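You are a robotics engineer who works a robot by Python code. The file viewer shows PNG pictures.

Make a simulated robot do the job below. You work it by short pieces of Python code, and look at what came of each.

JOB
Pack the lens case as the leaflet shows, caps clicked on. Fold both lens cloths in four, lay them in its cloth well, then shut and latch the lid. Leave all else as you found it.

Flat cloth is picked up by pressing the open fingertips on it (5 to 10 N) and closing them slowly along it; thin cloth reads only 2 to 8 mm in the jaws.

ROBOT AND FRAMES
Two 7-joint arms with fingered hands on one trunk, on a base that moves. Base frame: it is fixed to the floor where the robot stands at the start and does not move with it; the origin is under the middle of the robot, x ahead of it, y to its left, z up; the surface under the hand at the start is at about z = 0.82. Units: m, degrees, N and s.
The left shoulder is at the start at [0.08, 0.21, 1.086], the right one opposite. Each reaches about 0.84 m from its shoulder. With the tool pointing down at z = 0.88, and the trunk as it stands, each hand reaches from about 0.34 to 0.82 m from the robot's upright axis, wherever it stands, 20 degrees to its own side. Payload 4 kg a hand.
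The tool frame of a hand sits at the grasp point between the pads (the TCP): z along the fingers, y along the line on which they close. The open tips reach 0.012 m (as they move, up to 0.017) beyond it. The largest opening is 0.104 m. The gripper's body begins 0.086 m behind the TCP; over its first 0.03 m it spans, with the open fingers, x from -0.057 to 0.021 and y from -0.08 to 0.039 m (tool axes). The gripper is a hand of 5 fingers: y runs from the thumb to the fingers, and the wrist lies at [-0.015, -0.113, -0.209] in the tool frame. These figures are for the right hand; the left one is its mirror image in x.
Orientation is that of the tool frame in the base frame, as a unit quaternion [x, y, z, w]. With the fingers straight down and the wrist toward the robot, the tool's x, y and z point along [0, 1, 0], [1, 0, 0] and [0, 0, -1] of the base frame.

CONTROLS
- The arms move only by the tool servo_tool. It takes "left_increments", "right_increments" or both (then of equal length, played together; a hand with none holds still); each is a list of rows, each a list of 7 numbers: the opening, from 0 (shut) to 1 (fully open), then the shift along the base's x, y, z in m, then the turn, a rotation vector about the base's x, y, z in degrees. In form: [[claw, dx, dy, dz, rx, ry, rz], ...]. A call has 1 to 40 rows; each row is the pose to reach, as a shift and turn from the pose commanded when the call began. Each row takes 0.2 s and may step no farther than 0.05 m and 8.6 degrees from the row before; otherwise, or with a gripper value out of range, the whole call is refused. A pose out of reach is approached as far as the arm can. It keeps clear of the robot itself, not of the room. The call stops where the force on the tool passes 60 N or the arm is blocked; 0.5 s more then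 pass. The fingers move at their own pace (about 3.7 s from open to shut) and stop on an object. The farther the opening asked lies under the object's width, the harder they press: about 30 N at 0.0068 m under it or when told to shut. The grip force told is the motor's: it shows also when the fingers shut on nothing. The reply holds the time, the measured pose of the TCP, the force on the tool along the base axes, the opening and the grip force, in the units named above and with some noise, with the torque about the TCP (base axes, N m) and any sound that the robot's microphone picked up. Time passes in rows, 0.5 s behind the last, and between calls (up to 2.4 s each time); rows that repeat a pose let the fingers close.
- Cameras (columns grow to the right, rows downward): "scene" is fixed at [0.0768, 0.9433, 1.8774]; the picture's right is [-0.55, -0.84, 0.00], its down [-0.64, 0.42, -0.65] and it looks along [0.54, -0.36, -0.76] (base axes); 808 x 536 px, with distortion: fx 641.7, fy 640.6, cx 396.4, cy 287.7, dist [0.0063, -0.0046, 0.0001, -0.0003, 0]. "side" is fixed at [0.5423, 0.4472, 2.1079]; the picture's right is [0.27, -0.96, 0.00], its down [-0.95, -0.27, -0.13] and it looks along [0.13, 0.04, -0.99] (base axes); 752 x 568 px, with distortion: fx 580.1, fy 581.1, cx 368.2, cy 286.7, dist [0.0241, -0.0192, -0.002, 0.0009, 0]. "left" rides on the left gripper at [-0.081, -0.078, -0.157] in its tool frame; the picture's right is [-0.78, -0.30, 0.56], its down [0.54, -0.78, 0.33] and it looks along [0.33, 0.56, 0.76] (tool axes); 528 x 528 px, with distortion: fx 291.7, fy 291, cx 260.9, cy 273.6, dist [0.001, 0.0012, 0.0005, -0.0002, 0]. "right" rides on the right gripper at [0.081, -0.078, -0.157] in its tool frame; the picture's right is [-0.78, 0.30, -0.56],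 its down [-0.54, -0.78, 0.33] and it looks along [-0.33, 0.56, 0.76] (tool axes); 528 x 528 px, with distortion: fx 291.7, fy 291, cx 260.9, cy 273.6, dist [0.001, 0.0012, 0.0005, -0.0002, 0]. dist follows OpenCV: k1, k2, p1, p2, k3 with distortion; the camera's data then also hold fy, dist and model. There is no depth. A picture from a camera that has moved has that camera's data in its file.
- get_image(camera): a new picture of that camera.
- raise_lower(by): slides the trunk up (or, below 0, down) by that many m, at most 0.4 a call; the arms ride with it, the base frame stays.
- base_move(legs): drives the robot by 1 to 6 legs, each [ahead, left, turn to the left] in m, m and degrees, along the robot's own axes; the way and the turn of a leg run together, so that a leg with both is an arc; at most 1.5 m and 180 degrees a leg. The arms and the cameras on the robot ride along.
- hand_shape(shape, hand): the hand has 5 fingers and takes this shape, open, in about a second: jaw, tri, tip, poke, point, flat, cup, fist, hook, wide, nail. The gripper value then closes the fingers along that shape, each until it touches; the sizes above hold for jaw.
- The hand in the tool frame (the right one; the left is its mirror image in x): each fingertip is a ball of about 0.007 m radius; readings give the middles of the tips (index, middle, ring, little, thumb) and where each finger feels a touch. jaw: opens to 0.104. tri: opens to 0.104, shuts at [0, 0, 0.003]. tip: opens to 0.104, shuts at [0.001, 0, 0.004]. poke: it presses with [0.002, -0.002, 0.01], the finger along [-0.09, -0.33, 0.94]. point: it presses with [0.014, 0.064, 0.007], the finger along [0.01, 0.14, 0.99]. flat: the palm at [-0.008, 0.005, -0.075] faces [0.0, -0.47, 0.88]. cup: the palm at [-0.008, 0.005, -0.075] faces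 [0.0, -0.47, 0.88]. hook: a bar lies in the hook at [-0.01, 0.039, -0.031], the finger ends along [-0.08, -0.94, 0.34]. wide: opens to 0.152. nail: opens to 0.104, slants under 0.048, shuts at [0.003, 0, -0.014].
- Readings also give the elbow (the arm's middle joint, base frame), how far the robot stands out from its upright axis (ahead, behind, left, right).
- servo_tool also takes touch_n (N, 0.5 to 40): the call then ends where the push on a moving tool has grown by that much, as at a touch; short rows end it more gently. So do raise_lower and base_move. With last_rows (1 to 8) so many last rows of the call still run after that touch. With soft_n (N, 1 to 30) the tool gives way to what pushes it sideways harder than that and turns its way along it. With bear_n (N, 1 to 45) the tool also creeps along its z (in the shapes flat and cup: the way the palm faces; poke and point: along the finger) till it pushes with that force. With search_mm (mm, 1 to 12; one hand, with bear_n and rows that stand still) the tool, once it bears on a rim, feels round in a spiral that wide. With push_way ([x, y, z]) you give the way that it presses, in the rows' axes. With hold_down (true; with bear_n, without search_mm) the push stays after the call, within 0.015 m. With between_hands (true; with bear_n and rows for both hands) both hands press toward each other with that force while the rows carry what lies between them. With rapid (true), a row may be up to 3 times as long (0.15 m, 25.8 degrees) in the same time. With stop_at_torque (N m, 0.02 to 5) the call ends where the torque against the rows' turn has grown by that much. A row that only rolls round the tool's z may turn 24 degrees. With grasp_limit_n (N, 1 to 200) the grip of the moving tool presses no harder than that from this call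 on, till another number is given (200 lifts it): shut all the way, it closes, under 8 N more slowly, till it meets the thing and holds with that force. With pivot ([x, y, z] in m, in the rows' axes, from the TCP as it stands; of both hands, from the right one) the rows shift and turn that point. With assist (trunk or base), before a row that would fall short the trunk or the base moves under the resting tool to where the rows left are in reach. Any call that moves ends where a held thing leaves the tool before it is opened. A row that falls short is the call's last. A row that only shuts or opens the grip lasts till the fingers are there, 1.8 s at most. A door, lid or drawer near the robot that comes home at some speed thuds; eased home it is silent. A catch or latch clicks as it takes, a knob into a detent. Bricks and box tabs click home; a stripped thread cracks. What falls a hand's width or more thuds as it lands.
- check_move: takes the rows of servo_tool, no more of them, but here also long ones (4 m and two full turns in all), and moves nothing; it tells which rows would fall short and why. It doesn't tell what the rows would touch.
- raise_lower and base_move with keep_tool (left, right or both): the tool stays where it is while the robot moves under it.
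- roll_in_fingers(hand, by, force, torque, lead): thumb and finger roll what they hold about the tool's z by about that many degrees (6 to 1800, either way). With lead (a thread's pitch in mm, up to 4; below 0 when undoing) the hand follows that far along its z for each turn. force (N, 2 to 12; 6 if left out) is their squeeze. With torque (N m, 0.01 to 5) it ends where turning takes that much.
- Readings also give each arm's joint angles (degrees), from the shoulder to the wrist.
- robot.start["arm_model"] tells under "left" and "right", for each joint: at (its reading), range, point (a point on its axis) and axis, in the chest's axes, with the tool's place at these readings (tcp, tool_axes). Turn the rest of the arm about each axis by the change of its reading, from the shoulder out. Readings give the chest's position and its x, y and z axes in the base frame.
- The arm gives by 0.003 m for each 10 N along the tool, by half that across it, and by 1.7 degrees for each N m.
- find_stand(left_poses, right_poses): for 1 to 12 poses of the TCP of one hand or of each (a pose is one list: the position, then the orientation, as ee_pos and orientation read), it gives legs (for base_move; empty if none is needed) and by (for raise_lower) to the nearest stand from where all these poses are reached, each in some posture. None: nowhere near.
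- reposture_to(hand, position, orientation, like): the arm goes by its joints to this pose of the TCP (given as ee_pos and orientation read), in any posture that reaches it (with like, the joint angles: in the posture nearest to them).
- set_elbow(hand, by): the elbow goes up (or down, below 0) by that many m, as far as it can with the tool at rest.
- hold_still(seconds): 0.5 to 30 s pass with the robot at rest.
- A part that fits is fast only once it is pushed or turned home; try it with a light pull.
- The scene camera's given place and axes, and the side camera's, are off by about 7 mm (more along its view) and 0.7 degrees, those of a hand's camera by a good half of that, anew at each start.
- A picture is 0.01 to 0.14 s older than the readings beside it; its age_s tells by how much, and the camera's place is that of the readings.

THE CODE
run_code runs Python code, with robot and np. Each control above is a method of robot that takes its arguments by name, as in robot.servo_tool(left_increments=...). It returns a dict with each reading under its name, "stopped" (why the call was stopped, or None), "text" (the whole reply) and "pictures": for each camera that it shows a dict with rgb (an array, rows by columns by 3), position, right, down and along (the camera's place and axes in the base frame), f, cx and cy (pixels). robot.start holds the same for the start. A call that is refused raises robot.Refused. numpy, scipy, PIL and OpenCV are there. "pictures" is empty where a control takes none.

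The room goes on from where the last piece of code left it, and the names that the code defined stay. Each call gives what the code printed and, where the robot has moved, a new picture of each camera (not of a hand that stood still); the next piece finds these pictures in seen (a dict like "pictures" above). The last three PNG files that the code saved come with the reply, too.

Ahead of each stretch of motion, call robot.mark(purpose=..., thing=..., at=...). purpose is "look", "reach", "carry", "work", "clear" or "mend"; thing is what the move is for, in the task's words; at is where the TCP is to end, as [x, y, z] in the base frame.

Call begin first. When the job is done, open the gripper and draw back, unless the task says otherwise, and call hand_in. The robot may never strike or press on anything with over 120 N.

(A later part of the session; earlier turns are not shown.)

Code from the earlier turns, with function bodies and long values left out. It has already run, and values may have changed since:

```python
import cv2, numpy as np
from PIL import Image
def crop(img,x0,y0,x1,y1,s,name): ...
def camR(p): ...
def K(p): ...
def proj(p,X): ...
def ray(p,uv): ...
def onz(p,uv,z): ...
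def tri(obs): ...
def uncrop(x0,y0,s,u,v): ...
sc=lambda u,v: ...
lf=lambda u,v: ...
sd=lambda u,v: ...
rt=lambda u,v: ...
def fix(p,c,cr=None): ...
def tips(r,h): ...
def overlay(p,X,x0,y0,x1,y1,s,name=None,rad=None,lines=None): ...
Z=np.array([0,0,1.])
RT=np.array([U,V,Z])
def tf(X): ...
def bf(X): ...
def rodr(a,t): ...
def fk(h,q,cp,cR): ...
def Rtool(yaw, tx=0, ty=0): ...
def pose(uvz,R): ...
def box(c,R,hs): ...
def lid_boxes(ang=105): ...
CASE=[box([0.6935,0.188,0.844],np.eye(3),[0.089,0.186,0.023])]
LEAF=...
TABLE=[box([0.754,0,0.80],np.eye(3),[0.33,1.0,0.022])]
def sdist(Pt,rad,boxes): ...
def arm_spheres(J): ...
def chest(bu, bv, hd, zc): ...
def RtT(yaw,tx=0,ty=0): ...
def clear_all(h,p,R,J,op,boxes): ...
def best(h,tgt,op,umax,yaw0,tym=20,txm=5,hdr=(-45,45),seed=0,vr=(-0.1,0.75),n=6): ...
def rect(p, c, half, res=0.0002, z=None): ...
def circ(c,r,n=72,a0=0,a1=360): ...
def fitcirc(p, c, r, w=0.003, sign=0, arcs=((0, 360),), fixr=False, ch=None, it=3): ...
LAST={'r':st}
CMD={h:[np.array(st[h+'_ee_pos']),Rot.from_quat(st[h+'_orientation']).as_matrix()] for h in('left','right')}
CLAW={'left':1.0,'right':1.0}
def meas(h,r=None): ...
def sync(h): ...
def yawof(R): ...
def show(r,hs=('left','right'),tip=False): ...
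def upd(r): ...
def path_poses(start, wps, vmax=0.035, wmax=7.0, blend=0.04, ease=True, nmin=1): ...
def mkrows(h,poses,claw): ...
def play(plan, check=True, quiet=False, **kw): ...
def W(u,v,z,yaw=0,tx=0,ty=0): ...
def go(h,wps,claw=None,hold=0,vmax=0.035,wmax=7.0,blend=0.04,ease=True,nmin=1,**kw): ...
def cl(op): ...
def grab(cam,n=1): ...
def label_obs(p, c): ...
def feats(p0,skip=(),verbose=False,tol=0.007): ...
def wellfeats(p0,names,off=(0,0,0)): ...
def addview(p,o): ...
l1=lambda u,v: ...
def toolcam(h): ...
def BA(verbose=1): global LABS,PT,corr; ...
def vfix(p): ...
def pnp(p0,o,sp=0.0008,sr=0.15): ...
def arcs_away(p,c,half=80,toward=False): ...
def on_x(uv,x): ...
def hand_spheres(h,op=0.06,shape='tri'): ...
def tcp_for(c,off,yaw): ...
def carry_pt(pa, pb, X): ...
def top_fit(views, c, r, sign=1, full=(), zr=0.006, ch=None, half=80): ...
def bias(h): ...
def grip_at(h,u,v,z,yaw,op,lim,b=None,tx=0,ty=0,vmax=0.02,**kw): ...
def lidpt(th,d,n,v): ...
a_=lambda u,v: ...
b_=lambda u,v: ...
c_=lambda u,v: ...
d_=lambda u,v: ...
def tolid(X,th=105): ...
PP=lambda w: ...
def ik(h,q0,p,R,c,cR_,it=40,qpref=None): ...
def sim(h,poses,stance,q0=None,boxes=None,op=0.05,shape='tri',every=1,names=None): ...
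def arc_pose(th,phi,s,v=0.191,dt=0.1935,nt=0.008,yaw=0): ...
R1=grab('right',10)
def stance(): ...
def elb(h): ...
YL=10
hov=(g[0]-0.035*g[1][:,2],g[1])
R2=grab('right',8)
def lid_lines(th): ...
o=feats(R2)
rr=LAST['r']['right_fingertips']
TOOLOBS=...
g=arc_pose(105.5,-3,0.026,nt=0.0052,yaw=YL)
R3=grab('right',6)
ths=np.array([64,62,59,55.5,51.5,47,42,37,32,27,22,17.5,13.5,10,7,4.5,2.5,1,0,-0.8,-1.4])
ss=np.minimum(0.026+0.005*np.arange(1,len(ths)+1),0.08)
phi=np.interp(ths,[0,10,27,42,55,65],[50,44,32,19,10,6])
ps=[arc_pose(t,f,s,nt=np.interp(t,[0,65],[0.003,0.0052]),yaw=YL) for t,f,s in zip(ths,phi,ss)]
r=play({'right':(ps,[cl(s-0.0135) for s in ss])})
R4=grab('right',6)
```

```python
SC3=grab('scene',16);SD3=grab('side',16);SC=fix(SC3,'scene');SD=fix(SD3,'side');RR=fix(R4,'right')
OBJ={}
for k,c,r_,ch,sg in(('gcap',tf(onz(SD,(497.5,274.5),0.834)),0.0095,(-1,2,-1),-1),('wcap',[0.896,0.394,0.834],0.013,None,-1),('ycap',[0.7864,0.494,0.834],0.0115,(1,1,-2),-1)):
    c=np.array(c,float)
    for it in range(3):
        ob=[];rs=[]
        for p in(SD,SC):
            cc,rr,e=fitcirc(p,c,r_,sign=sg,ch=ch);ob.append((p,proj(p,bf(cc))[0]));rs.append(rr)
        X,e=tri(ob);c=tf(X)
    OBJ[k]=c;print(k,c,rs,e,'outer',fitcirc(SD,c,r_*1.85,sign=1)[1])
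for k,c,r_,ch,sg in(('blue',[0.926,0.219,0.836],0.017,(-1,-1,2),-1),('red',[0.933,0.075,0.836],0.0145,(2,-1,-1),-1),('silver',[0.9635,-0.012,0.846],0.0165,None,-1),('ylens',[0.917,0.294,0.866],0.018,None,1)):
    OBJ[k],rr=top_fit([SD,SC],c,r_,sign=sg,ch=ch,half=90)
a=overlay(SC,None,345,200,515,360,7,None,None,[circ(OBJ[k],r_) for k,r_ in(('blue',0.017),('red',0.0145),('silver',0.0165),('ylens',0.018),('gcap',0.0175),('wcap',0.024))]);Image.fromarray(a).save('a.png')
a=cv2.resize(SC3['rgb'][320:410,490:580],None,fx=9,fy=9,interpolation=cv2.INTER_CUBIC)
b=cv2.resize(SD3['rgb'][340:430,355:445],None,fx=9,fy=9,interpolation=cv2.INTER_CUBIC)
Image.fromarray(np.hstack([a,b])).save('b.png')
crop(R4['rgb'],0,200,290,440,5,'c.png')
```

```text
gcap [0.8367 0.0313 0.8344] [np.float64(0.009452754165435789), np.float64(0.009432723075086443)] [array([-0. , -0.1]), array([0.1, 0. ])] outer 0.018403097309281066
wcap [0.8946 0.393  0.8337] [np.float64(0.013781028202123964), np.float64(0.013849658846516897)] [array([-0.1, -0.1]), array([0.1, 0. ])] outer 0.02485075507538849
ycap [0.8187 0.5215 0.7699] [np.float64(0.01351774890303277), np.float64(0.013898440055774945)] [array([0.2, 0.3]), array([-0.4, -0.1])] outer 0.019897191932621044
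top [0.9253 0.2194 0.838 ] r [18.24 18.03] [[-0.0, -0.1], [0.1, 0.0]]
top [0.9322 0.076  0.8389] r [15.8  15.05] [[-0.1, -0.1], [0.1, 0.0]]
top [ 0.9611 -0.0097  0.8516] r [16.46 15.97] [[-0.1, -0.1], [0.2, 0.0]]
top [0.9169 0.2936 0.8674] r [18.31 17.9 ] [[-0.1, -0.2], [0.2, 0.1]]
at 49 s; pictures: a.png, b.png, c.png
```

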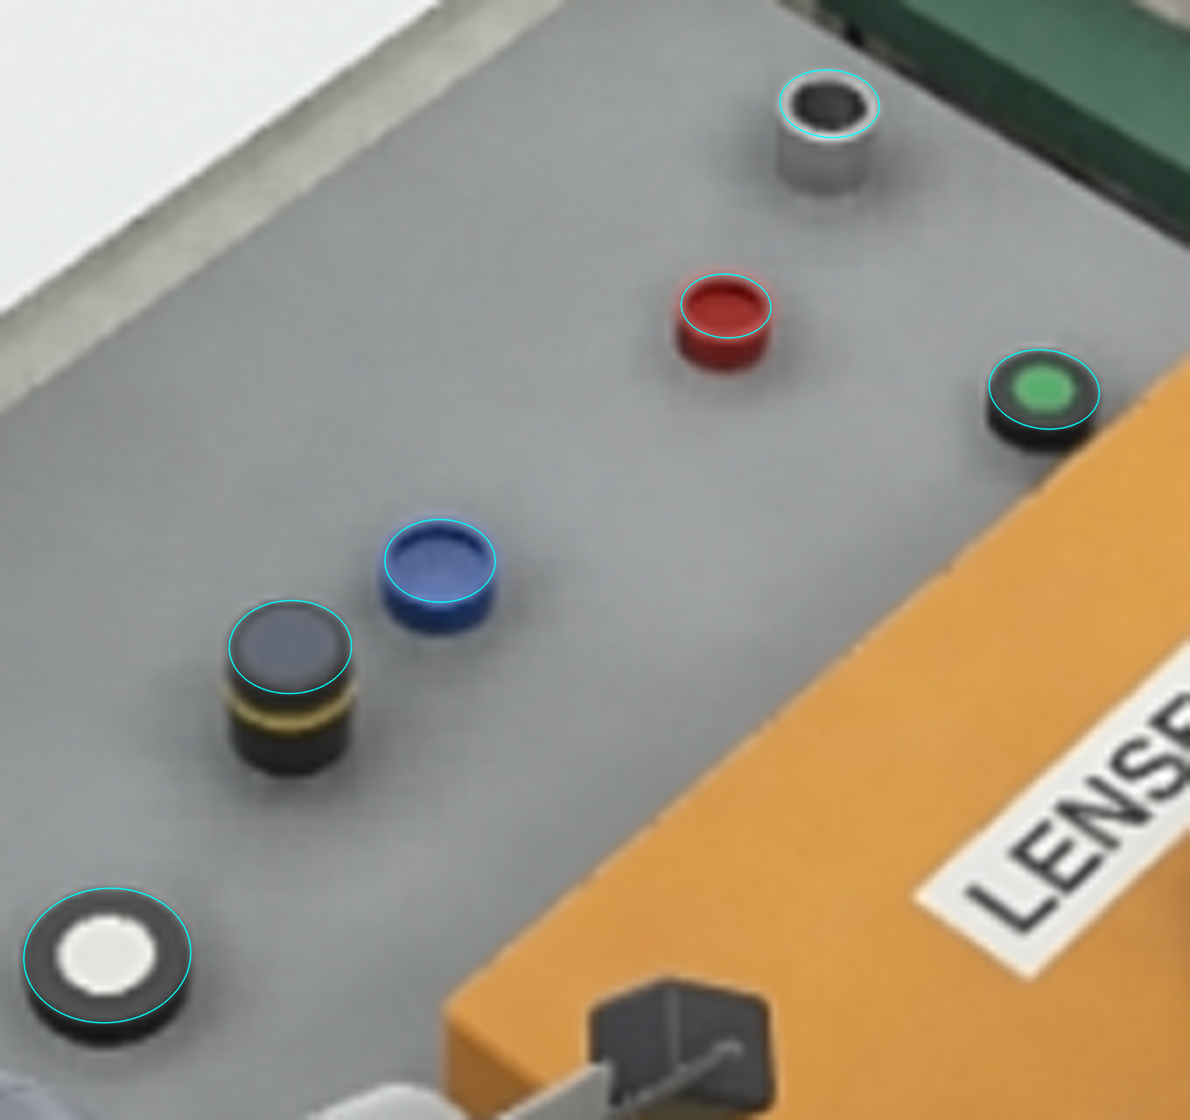

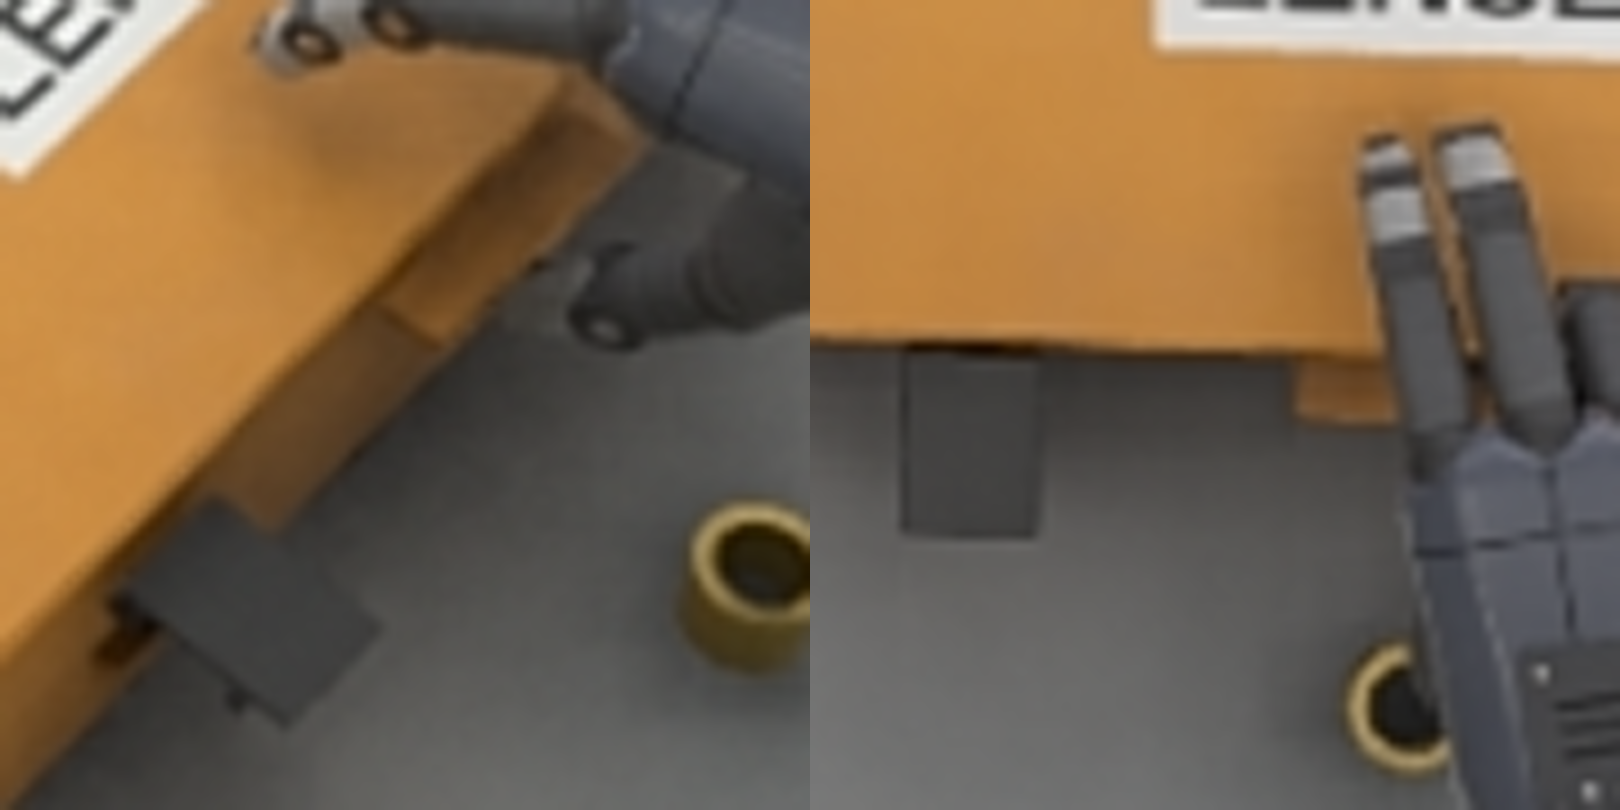

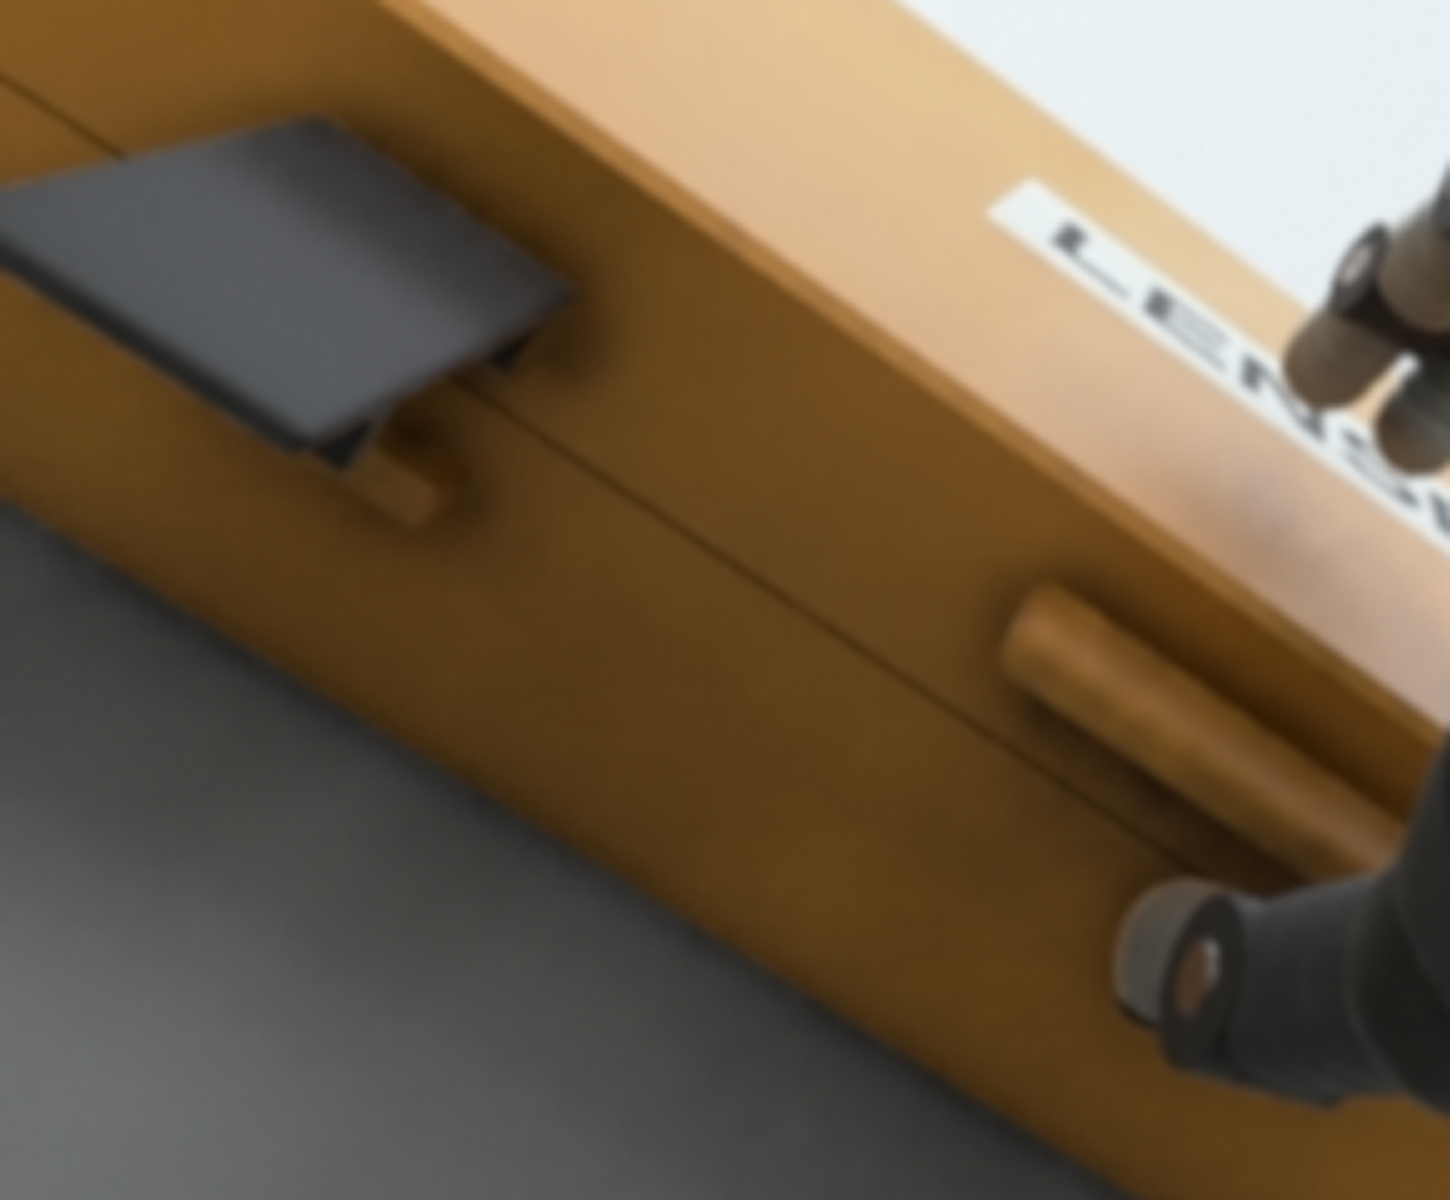

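```python
a_=lambda u,v:uncrop(490,320,9,u,v);b_=lambda u,v:uncrop(355,340,9,u-810,v);c_=lambda u,v:uncrop(0,200,5,u,v)
for nm,ob in(('lip tip L top',[(SC,a_(447,341)),(SD,b_(1297,420)),(RR,c_(1003,640))]),('lip root L top',[(SC,a_(383,303)),(SD,b_(1297,357)),(RR,c_(1040,578))]),
   ('latch tip L',[(SC,a_(288,725)),(SD,b_(902,533))]),('latch tip R',[(SC,a_(382,628)),(SD,b_(1040,538)),(RR,c_(298,425))]),('latch root R',[(SC,a_(218,493)),(SD,b_(1042,357)),(RR,c_(575,292))]),('latch root L',[(SC,a_(125,592)),(SD,b_(902,353)),(RR,c_(315,115))]),
   ('label FL',[(SC,uncrop(400,220,5,460,600)),(SD,b_(1157,47)),(RR,c_(987,212))])):
    X,e=tri(ob);print(nm,tf(X),[x.tolist() for x in e])
def on_plane(p,uv,ax,val):
    d=tf(ray(p,uv)[0]);o=tf(p['position']);return o+d*(val-o[ax])/d[ax]
for nm,uv in(('seam',c_(800,610)),('seam2',c_(60,115)),('top edge',c_(800,280)),('bottom',c_(500,805)),('catch tip',c_(415,525)),('catch top root',c_(440,487))): print(nm,on_plane(RR,uv,0,0.6035 if 'tip' not in nm else 0.597))
print('side front edge',tf(onz(SD,b_(1150,350),0.897)),'thumb',tf(tips(LAST['r'],'right')[4]))
print(on_plane(RR,c_(315,470),1,0.285),on_plane(RR,c_(345,468),1,0.285),on_plane(RR,c_(505,370),1,0.285),on_plane(RR,c_(300,452),1,0.285))
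```

```text
lip tip L top [0.5868 0.2261 0.8854] [[-0.5, 0.9], [-0.0, 0.1], [3.7, -0.1]]
lip root L top [0.6017 0.2264 0.8861] [[-0.1, 0.4], [-0.0, -0.1], [1.4, -0.2]]
latch tip L [0.5583 0.317  0.8798] [[-0.1, -0.0], [0.0, 0.0]]
latch tip R [0.5578 0.2861 0.8802] [[0.0, -0.1], [-0.6, 0.2], [2.8, 1.4]]
latch root R [0.5996 0.2857 0.8836] [[-0.1, 0.3], [-0.1, 0.1], [1.5, 0.1]]
latch root L [0.5994 0.3175 0.8835] [[-0.4, 0.2], [0.3, 0.2], [0.4, -0.5]]
label FL [0.6717 0.2611 0.899 ] [[-0.0, 0.1], [-0.1, 0.0], [0.4, 0.1]]
seam [0.6035 0.2469 0.864 ]
seam2 [0.6035 0.341  0.8644]
top edge [0.6035 0.2685 0.8977]
bottom [0.6035 0.2619 0.8194]
catch tip [0.597  0.2862 0.8503]
catch top root [0.6035 0.288  0.8517]
side front edge [0.6024 0.2609 0.897 ] thumb [0.5888 0.1894 0.8651]
[0.5596 0.285  0.876 ] [0.5653 0.285  0.8738] [0.5888 0.285  0.8769] [0.5549 0.285  0.8801]
at 49 s; pictures: none, as the robot has not moved
```

```python
HG=np.array([0.7846,0.8652])
OBJ['ycap']=np.array([0.7862,0.4943,0.834]);OBJ['brass']=tf(PT['brass'])
s=OBJ['silver'];b=np.array([-0.0016,-0.0015,0.0006])
robot.mark(purpose='reach',thing='silver ring',at=list(bf([s[0],s[1],0.849])))
p0,R0=CMD['right']
wps=[(p0+bf([-0.022,0,0.002]),R0),(p0+bf([-0.018,-0.005,0.05]),RT.T@rodr(Z,np.radians(10))@RtT(0,-32)),W(0.72,0.11,0.955,8,-8),W(s[0]-b[0]-0.005,s[1]-b[1],0.935,3),W(s[0]-b[0],s[1]-b[1],0.885,3)]
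ps=path_poses(CMD['right'],wps,blend=0.018)
sim('right',ps,stance(),boxes=TABLE+LEAF+lid_boxes(0),every=2,op=0.06)
r=play({'right':(ps,cl(0.052))});print(elb('right'))
R5=grab('right',6);q=fix(R5,'right')
print(fitcirc(q,s,0.0163,sign=-1,arcs=arcs_away(q,s,90)))
overlay(q,tips(r,'right'),140,230,340,420,6,'a.png',0.007,[circ(s,0.0163),circ([s[0],s[1],0.821],0.0163)]);
```

```text
0 [0.606 0.196 0.896] q [ 12. -37. -31. 119. -52. -10.  34.] err 0.000 elbow [0.1  0.07 0.98] wrist [0.39 0.14 0.98] clr 0.004 at [0.009 0.037 0.004]
2 [0.61  0.184 0.944] q [ -6. -21. -25. 131. -30. -48.  21.] err 0.000 elbow [0.17 0.02 0.94] wrist [0.41 0.13 1.07] clr 0.022 at [ 0.    -0.038  0.003]
4 [0.665 0.147 0.95 ] q [ -1.   2. -17. 126.  -8. -72.   8.] err 0.000 elbow [0.28 0.03 0.91] wrist [0.49 0.1  1.11] clr 0.021 at [ 0.    -0.038  0.003]
6 [0.721 0.11  0.954] q [  4.  21. -13. 112.   3. -88.   3.] err 0.000 elbow [0.38 0.03 0.92] wrist [0.58 0.08 1.14] clr 0.032 at [ 0.    -0.038  0.003]
8 [0.78 0.08 0.95] q [  7.  31. -11.  98.   7. -85.   0.] err 0.000 elbow [0.43 0.02 0.94] wrist [0.65 0.05 1.15] clr 0.029 at [ 0.    -0.038  0.003]
10 [0.84  0.05  0.945] q [  9.  41. -10.  81.  10. -81.  -2.] err 0.000 elbow [0.47 0.01 0.97] wrist [0.71 0.02 1.15] clr 0.031 at [ 0.    -0.038  0.003]
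12 [0.9   0.021 0.94 ] q [ 10.  52. -10.  61.  12. -74.  -5.] err 0.000 elbow [ 0.51 -0.    1.01] wrist [ 0.78 -0.    1.15] clr 0.077 at [ 0.    -0.038  0.003]
14 [ 0.955 -0.007  0.93 ] q [ 10.  66. -10.  34.  14. -63.  -8.] err 0.000 elbow [ 0.55 -0.01  1.07] wrist [ 0.84 -0.03  1.14] clr 0.090 at [-0.04  0.   -0.09]
16 [ 0.963 -0.008  0.885] q [  9.  66.  -9.  25.  14. -54. -10.] err 0.000 elbow [ 0.55 -0.01  1.07] wrist [ 0.85 -0.03  1.09] clr 0.052 at [0.009 0.037 0.004]
t 52.3 stopped: None
  right uvz [ 0.9616 -0.0103  0.885 ] cmd [ 0.9627 -0.0082  0.885 ] yaw 3.0 z [ 0.     0.003 -1.   ] F [-0.9  1.3 -0.4] T [-0.17, -0.16, 0.04] open 0.0509 grip 0.0 q [9.8, 64.2, -8.3, 28.7, 14.0, -55.9, -10.4]
  | right joints allow a turn about the tool's z of: [50.0, -20.0]
[ 0.548 -0.007  1.063]
(array([ 0.9603, -0.0095,  0.8516]), np.float64(0.01609792237068745), np.float64(3.927554223321721e-05))
at 52 s; pictures: scene, right, side, a.png
```

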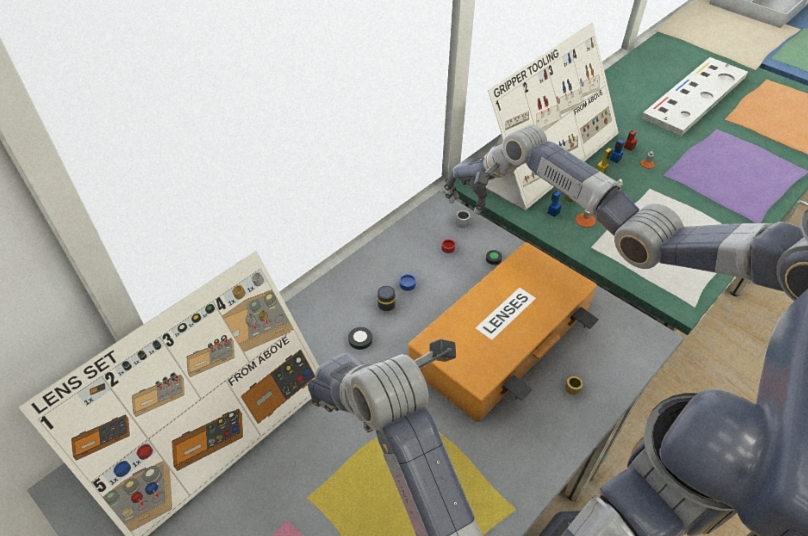

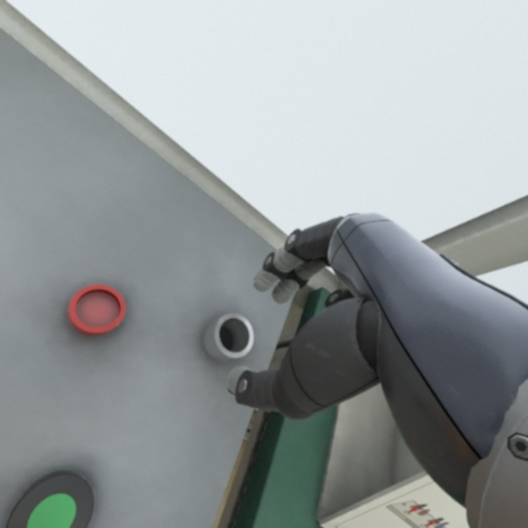

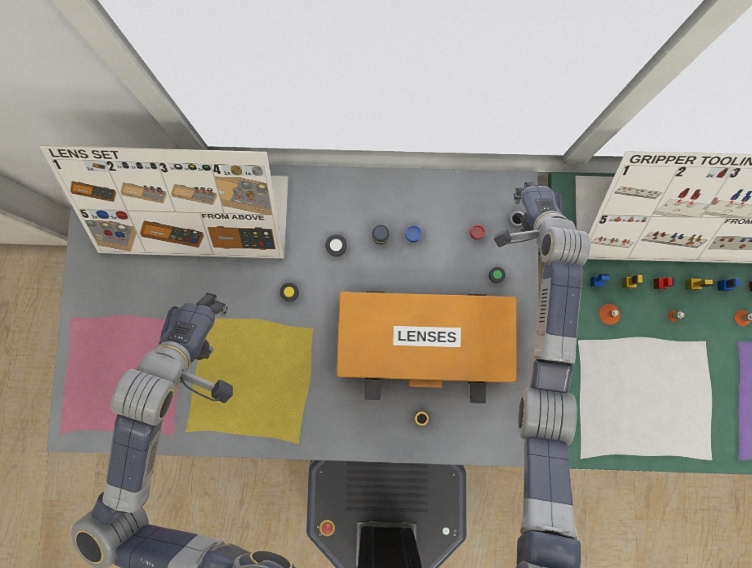

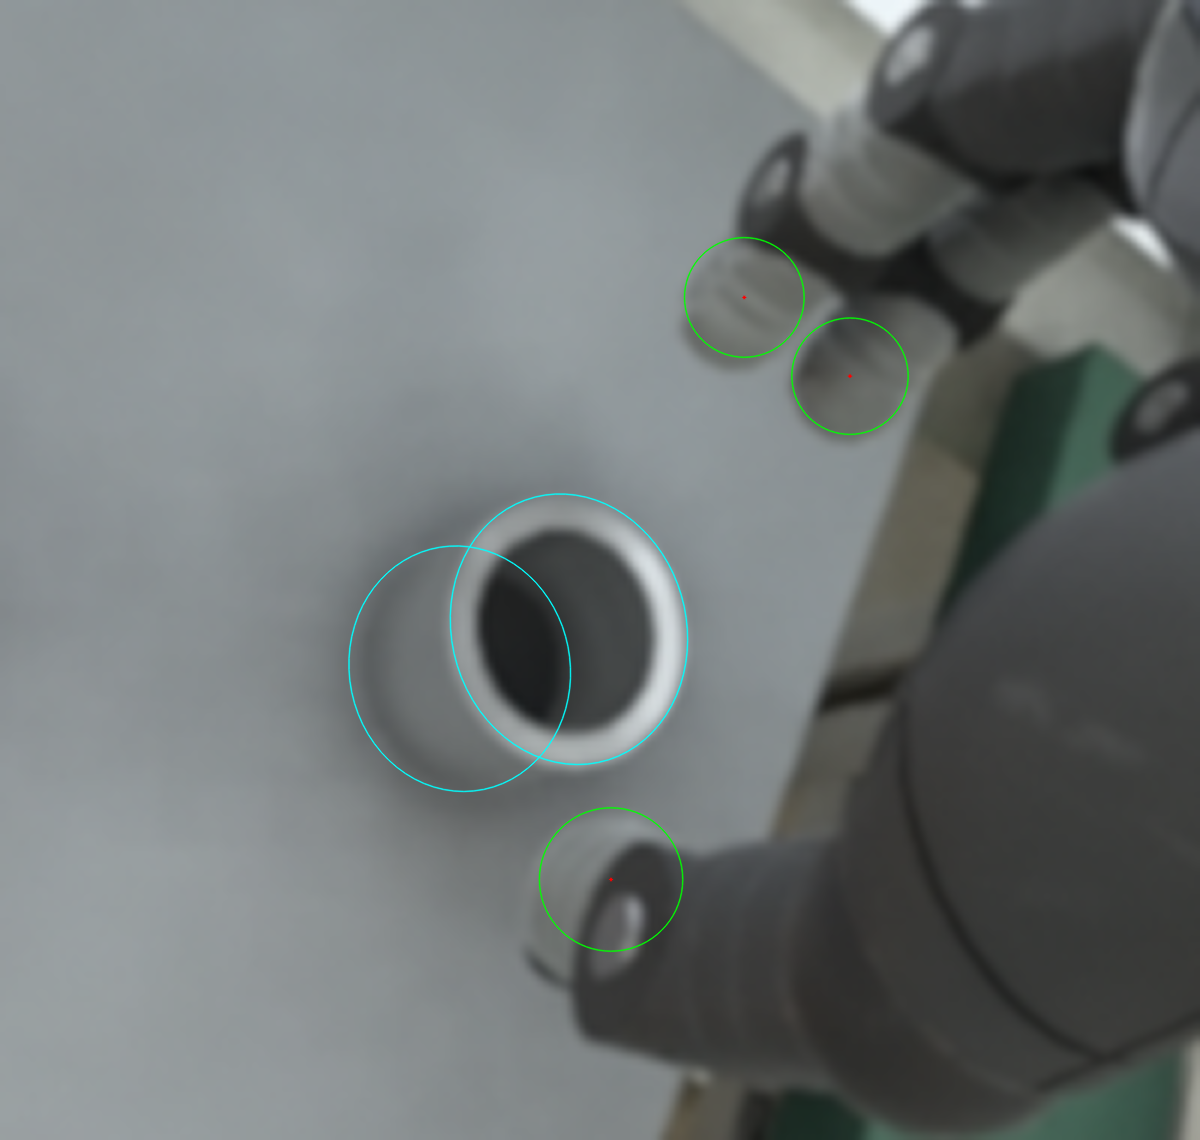

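```python
print('table right edge',tf(onz(fix(SD3,'side'),(539,400),0.821)),tf(onz(fix(SD3,'side'),(538.5,300),0.821)))
r=grip_at('right',0.9603,-0.0096,0.8488,3,0.046,10,b=np.array([-0.0012,-0.0018,0.0002]))
assert 0.022<r['right_opening']<0.036
def set_down(h,u,v,yaw,zt,op,via=(),thing='',lift=0.025,tr=None):
    p=tf(CMD[h][0]);y0=yawof(CMD[h][1]);tr=p[2]+0.035 if tr is None else tr
    robot.mark(purpose='carry',thing=thing,at=list(bf([u,v,zt])))
    r=go(h,[W(p[0],p[1],tr,y0)]+list(via)+[W(u,v,tr,yaw),W(u,v,zt+0.007,yaw)],0,blend=0.02)
    if r['stopped']: return r
    r=play({h:([W(u,v,z,yaw) for z in np.arange(zt+0.004,zt-0.0025,-0.002)],0)},touch_n=5)
    return r
p=tf(CMD['right'][0])
r=set_down('right',0.587,-0.024,3,p[2],0.046,via=[W(0.87,-0.024,p[2]+0.035,3)],thing='silver ring, out from behind the lid');print(elb('right'))
```

```text
table right edge [ 0.5632 -0.0624  0.821 ] [ 0.7825 -0.0637  0.821 ]
t 55.3 stopped: None
  right uvz [ 0.9603 -0.0099  0.8489] cmd [ 0.9615 -0.0078  0.8486] yaw 3.0 z [ 0.002  0.004 -1.   ] F [0.5 0.3 0.5] T [0.04, 0.07, 0.22] open 0.0274 grip 10.0 q [9.4, 62.9, -8.0, 24.1, 14.3, -50.1, -11.6]
  | left_mean force: [-1.92, 1.64, -0.31]
  | right_mean force: [0.45, 0.36, 0.51]
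  | right joints allow a turn about the tool's z of: [50.0, -20.0]
[[0.0093, 0.0192, 0.0038], [-0.0093, 0.0201, 0.0049], [-0.0234, -0.0066, -0.0619], [-0.0348, -0.0079, -0.0674], [0.0006, -0.0209, 0.0015]]
t 58.7 stopped: None
  right uvz [ 0.5847 -0.0261  0.8559] cmd [ 0.587  -0.024   0.8556] yaw 3.0 z [ 0.002  0.004 -1.   ] F [-0.4  0.5 -0.3] T [-0.02, -0.16, 0.18] open 0.0274 grip 10.3 q [27.9, -8.1, -1.3, 123.8, 17.4, -82.6, -26.4]
  | right joints allow a turn about the tool's z of: [80.0, -60.0]
t 60.0 stopped: None
  right uvz [ 0.5848 -0.0255  0.8482] cmd [ 0.587  -0.024   0.8466] yaw 3.0 z [ 0.003  0.003 -1.   ] F [-0.4 -0.3  1.7] T [0.05, -0.14, 0.18] open 0.0281 grip 10.2 q [27.8, -9.1, -1.4, 122.8, 17.3, -80.7, -26.9]
  | right joints allow a turn about the tool's z of: [90.0, -60.0]
[0.231 0.07  0.918]
at 60 s; pictures: scene, right, side
```

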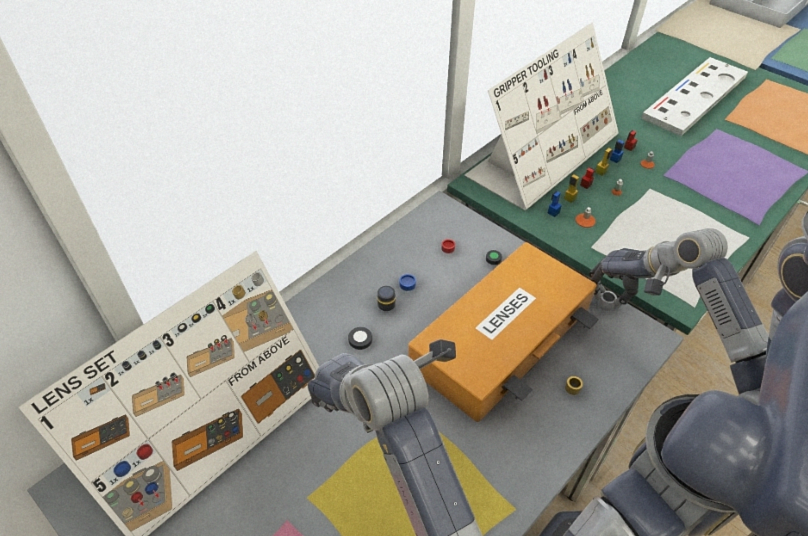

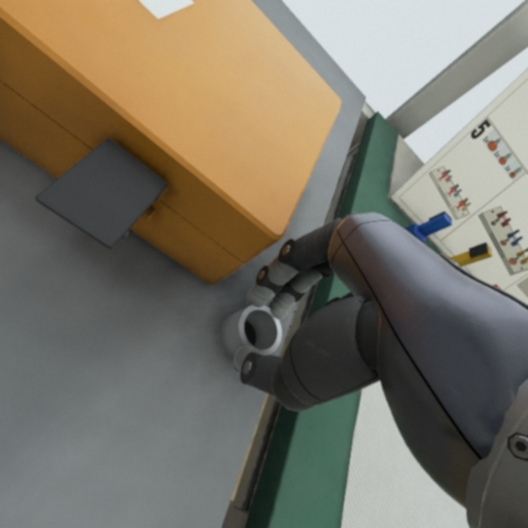

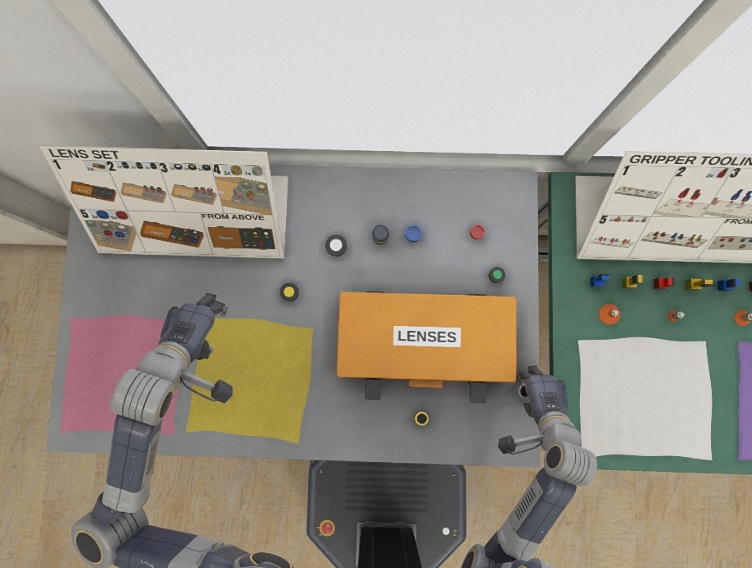

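```python
def release_and_go(h,op_rel,wps,op_next,thing,at,nrel=3,up=0.035,prev='',**kw):
    p=tf(CMD[h][0]);R0=CMD[h][1]
    robot.mark(purpose='clear',thing=prev,at=list(bf(p+[0,0,up])))
    s0=(bf(p+[0,0,0.0012]),R0)
    r=play({h:([s0]*nrel+[(bf(p+[0,0,0.008]),R0)],cl(op_rel))},quiet=True)
    robot.mark(purpose='reach',thing=thing,at=list(bf(at)))
    return go(h,[(bf(p+[0,0,up]),R0)]+list(wps),cl(op_next),blend=0.02,**kw)
STG={'silver':np.array([0.5848,-0.0255,0.8516])}
s=OBJ['red'];b=np.array([-0.0014,-0.0018,0.0002])
r=release_and_go('right',0.042,[W(0.84,-0.024,0.89,3),W(s[0]-b[0],s[1]-b[1],0.885,5),W(s[0]-b[0],s[1]-b[1],0.868,5)],0.048,'red filter',[s[0],s[1],0.836],up=0.04,prev='silver ring')
R6=grab('right',6);q=fix(R6,'right')
c,rr,e=fitcirc(q,s,0.0155,sign=-1,ch=(2,-1,-1),arcs=arcs_away(q,s,90));print(c,rr,e)
overlay(q,tips(r,'right'),140,230,340,420,6,'a.png',0.007,[circ(s,0.0155),circ([s[0],s[1],0.821],0.0155)]);
```

```text
t 65.4 stopped: None
  right uvz [0.9324 0.0765 0.8676] cmd [0.9336 0.0778 0.868 ] yaw 5.0 z [-0.006  0.    -1.   ] F [ 0.2 -0.7 -0.4] T [0.27, -0.08, 0.1] open 0.0471 grip 0.0 q [3.4, 55.1, -11.6, 42.7, 9.7, -60.2, -0.2]
  | right joints allow a turn about the tool's z of: [60.0, -40.0]
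[0.9316 0.0766 0.8389] 0.01518340521153072 3.203999827063389e-06
at 65 s; pictures: scene, right, side, a.png
```

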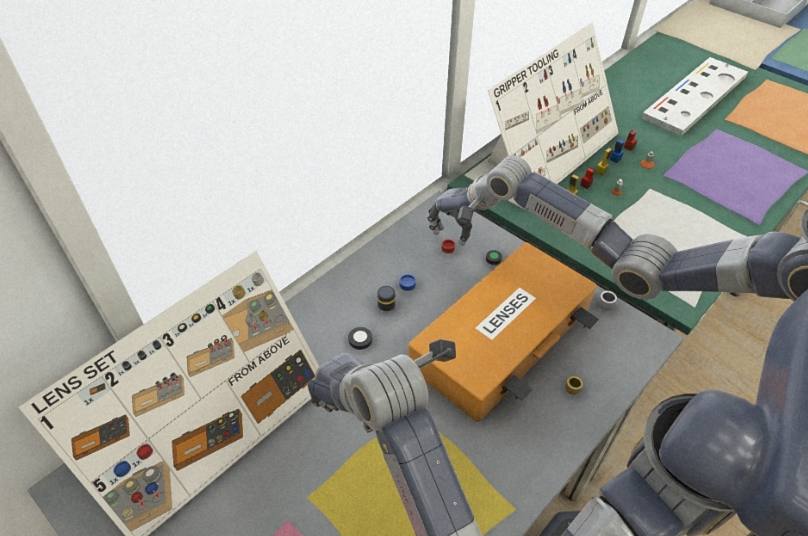

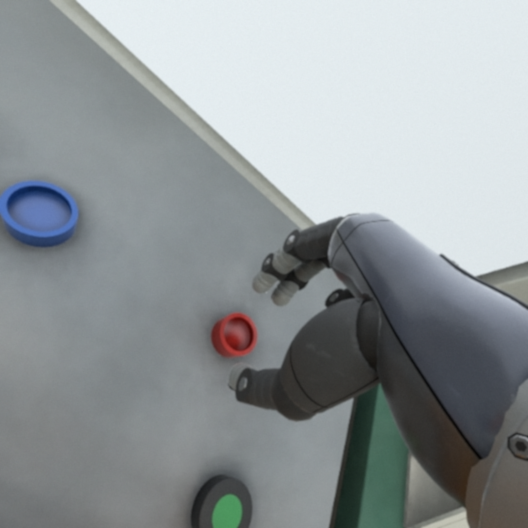

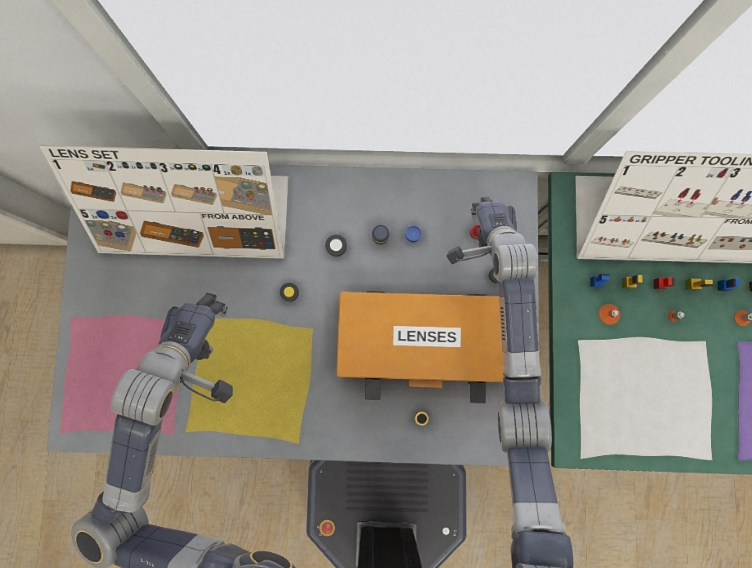

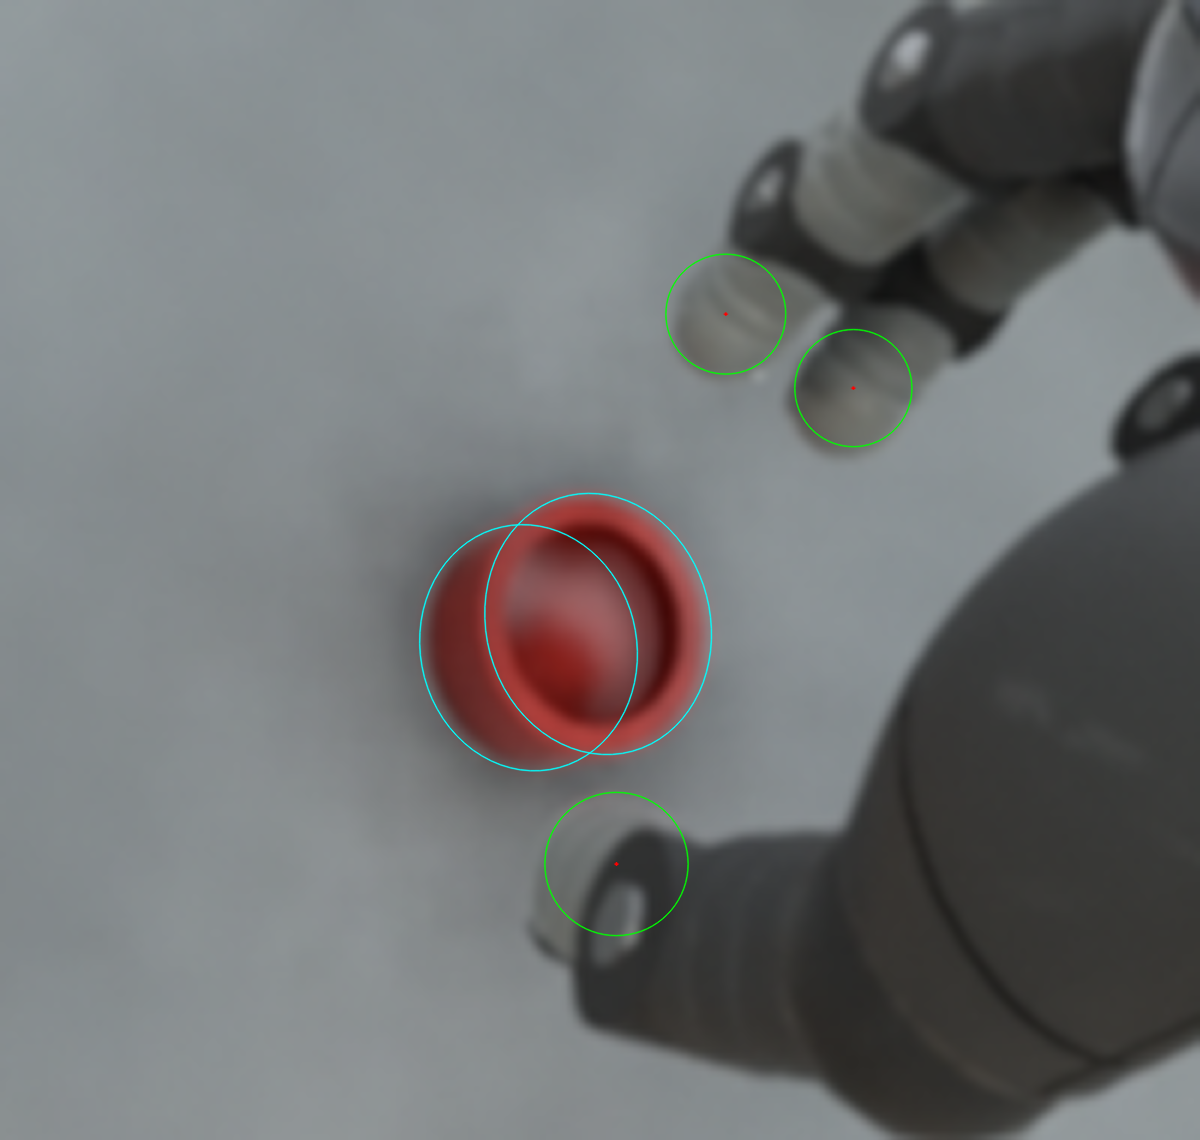

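```python
r=grip_at('right',0.9316,0.0766,0.837,5,0.044,10,b=np.array([-0.0012,-0.0015,0.0]))
assert 0.02<r['right_opening']<0.034
p=tf(CMD['right'][0])
r=set_down('right',0.668,-0.0255,2,p[2],0.044,via=[W(0.885,-0.0255,p[2]+0.035,2)],thing='red filter, out from behind the lid');print(elb('right'))
```

```text
t 68.3 stopped: None
  right uvz [0.9317 0.0763 0.8367] cmd [0.9328 0.0781 0.837 ] yaw 5.0 z [-0.003  0.    -1.   ] F [ 0.3 -1.1 -0.3] T [0.24, 0.09, 0.26] open 0.0239 grip 6.7 q [3.1, 53.6, -11.5, 39.3, 9.7, -55.3, -0.7]
  | left_mean force: [-1.3, 2.23, -0.39]
  | right_mean force: [0.65, -0.96, -0.22]
  | right joints allow a turn about the tool's z of: [60.0, -40.0]
[[0.0095, 0.0161, 0.0037], [-0.009, 0.0204, 0.0046], [-0.025, -0.0067, -0.0617], [-0.0363, -0.0072, -0.0669], [-0.0001, -0.0204, 0.0032]]
t 71.5 stopped: None
  right uvz [ 0.6666 -0.0273  0.8438] cmd [ 0.668  -0.0255  0.844 ] yaw 2.3 z [-0.    -0.003 -1.   ] F [-0.   0.8 -1.2] T [-0.07, -0.14, 0.18] open 0.0232 grip 9.1 q [24.3, 5.9, -6.0, 108.8, 12.7, -79.6, -18.4]
  | right joints allow a turn about the tool's z of: [210.0, -200.0]
t 72.8 stopped: None
  right uvz [ 0.6664 -0.0272  0.8362] cmd [ 0.668  -0.0255  0.835 ] yaw 2.3 z [ 0.001 -0.002 -1.   ] F [0.2 0.4 2. ] T [-0.01, -0.12, 0.15] open 0.0232 grip 9.6 q [24.3, 5.1, -5.9, 108.0, 12.8, -77.9, -18.9]
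  | right joints allow a turn about the tool's z of: [100.0, -200.0]
[0.296 0.034 0.91 ]
at 73 s; pictures: scene, right, side
```

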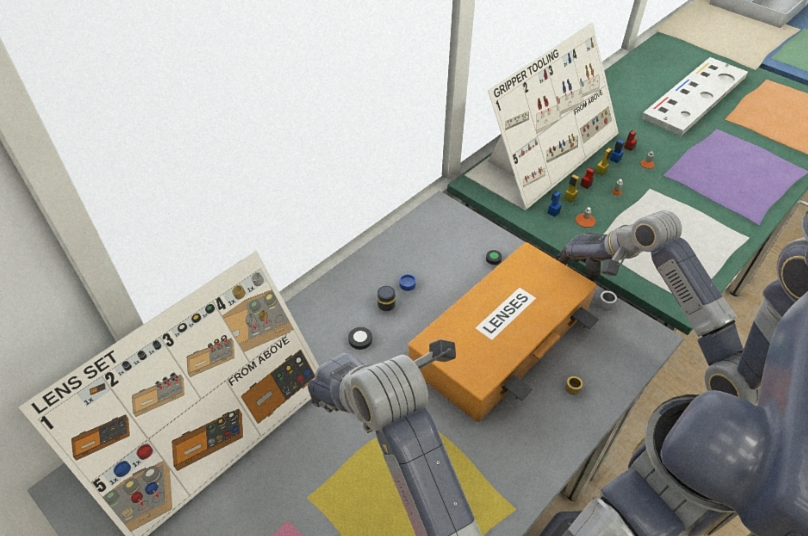

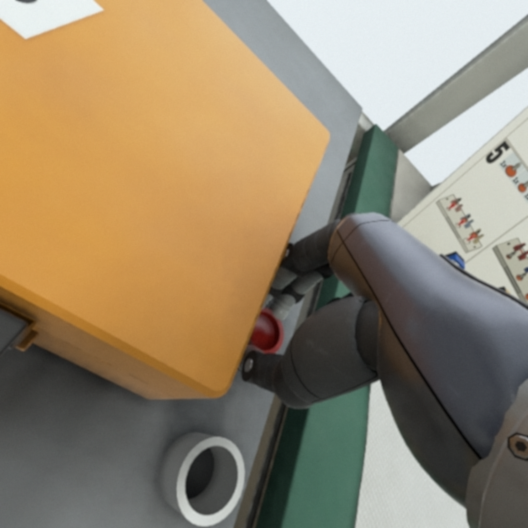

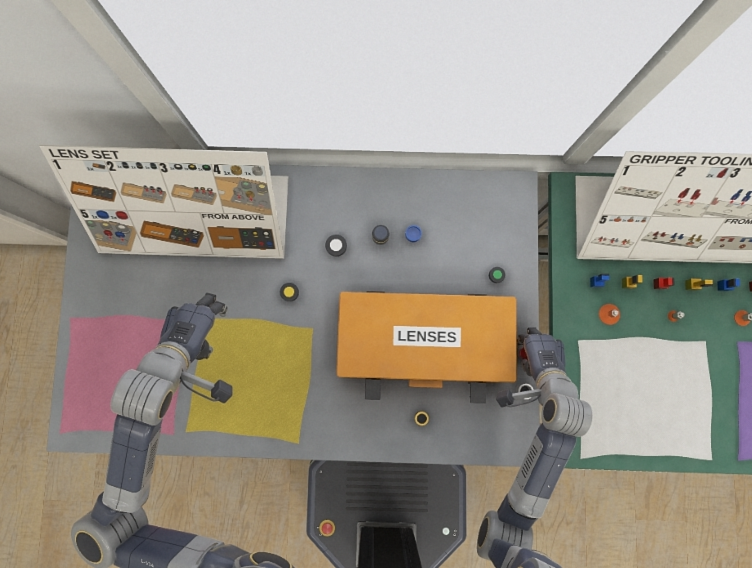

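```python
STG['red']=np.array([0.6664,-0.0272,0.839])
s=OBJ['gcap'];b=np.array([-0.0014,-0.0018,0.0002]);YG=60
wps=[W(0.74,-0.02,0.92,12),W(s[0]-b[0]+0.004,s[1]-b[1],0.92,YG),W(s[0]-b[0],s[1]-b[1],0.862,YG)]
sim('right',path_poses(CMD['right'],[W(0.668,-0.0255,0.88,2)]+wps+[W(s[0],s[1],0.8345,YG)]),stance(),boxes=LEAF+lid_boxes(0)+CASE,op=0.054,every=2)
r=release_and_go('right',0.04,wps,0.053,'green cap',[s[0],s[1],0.8345],up=0.045,prev='red filter')
R7=grab('right',6);q=fix(R7,'right')
c,rr,e=fitcirc(q,s,0.0095,sign=-1,ch=(-1,2,-1));print(c,rr,e)
overlay(q,tips(r,'right'),140,230,340,420,6,'a.png',0.007,[circ(s,0.0184),circ([s[0],s[1],0.821],0.0184)]);
```

```text
0 [ 0.668 -0.025  0.849] q [ 24.   7.  -7. 109.  12. -80. -17.] err 0.000 elbow [0.3  0.03 0.91] wrist [ 0.56 -0.04  1.06] clr 0.006 at [ 0.009  0.033 -0.053]
2 [ 0.698 -0.023  0.897] q [ 24.  18.  -8. 106.  15. -89. -17.] err 0.000 elbow [0.36 0.01 0.92] wrist [ 0.59 -0.05  1.11] clr 0.004 at [ 0.009  0.04  -0.012]
4 [ 0.747 -0.016  0.92 ] q [ 26.  30. -13.  95.  23. -91. -21.] err 0.000 elbow [ 0.41 -0.02  0.94] wrist [ 0.64 -0.06  1.13] clr 0.003 at [0.009 0.034 0.004]
6 [ 0.775 -0.002  0.92 ] q [ 28.  37. -19.  85.  33. -89. -30.] err 0.000 elbow [ 0.43 -0.05  0.96] wrist [ 0.68 -0.07  1.13] clr 0.014 at [0.009 0.034 0.004]
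8 [0.803 0.013 0.92 ] q [ 30.  46. -26.  73.  45. -86. -40.] err 0.000 elbow [ 0.46 -0.07  0.99] wrist [ 0.73 -0.07  1.13] clr 0.009 at [ 0.    -0.035  0.003]
10 [0.831 0.027 0.92 ] q [ 28.  56. -32.  57.  57. -84. -52.] err 0.000 elbow [ 0.49 -0.08  1.03] wrist [ 0.78 -0.07  1.13] clr 0.022 at [ 0.    -0.035  0.003]
12 [0.839 0.033 0.881] q [ 27.  57. -37.  48.  63. -79. -61.] err 0.000 elbow [ 0.5  -0.08  1.03] wrist [ 0.8  -0.07  1.09] clr 0.026 at [ 0.    -0.042 -0.035]
14 [0.837 0.031 0.835] q [ 28.  54. -40.  44.  65. -73. -66.] err 0.000 elbow [ 0.49 -0.08  1.02] wrist [ 0.79 -0.07  1.04] clr 0.015 at [ 0.002 -0.043 -0.06 ]
t 78.0 stopped: None
  right uvz [0.8368 0.0317 0.8627] cmd [0.8381 0.0331 0.862 ] yaw 59.8 z [-0.003 -0.003 -1.   ] F [ 1.7  1.1 -1.9] T [-0.07, 0.25, 0.21] open 0.0528 grip 0.1 q [18.2, 51.2, -12.0, 48.6, 43.6, -84.8, -67.5]
  | right joints allow a turn about the tool's z of: [170.0, -30.0]
[0.8354 0.029  0.8344] 0.009703906558356831 4.7840054791700856e-05
at 78 s; pictures: scene, right, side, a.png
```

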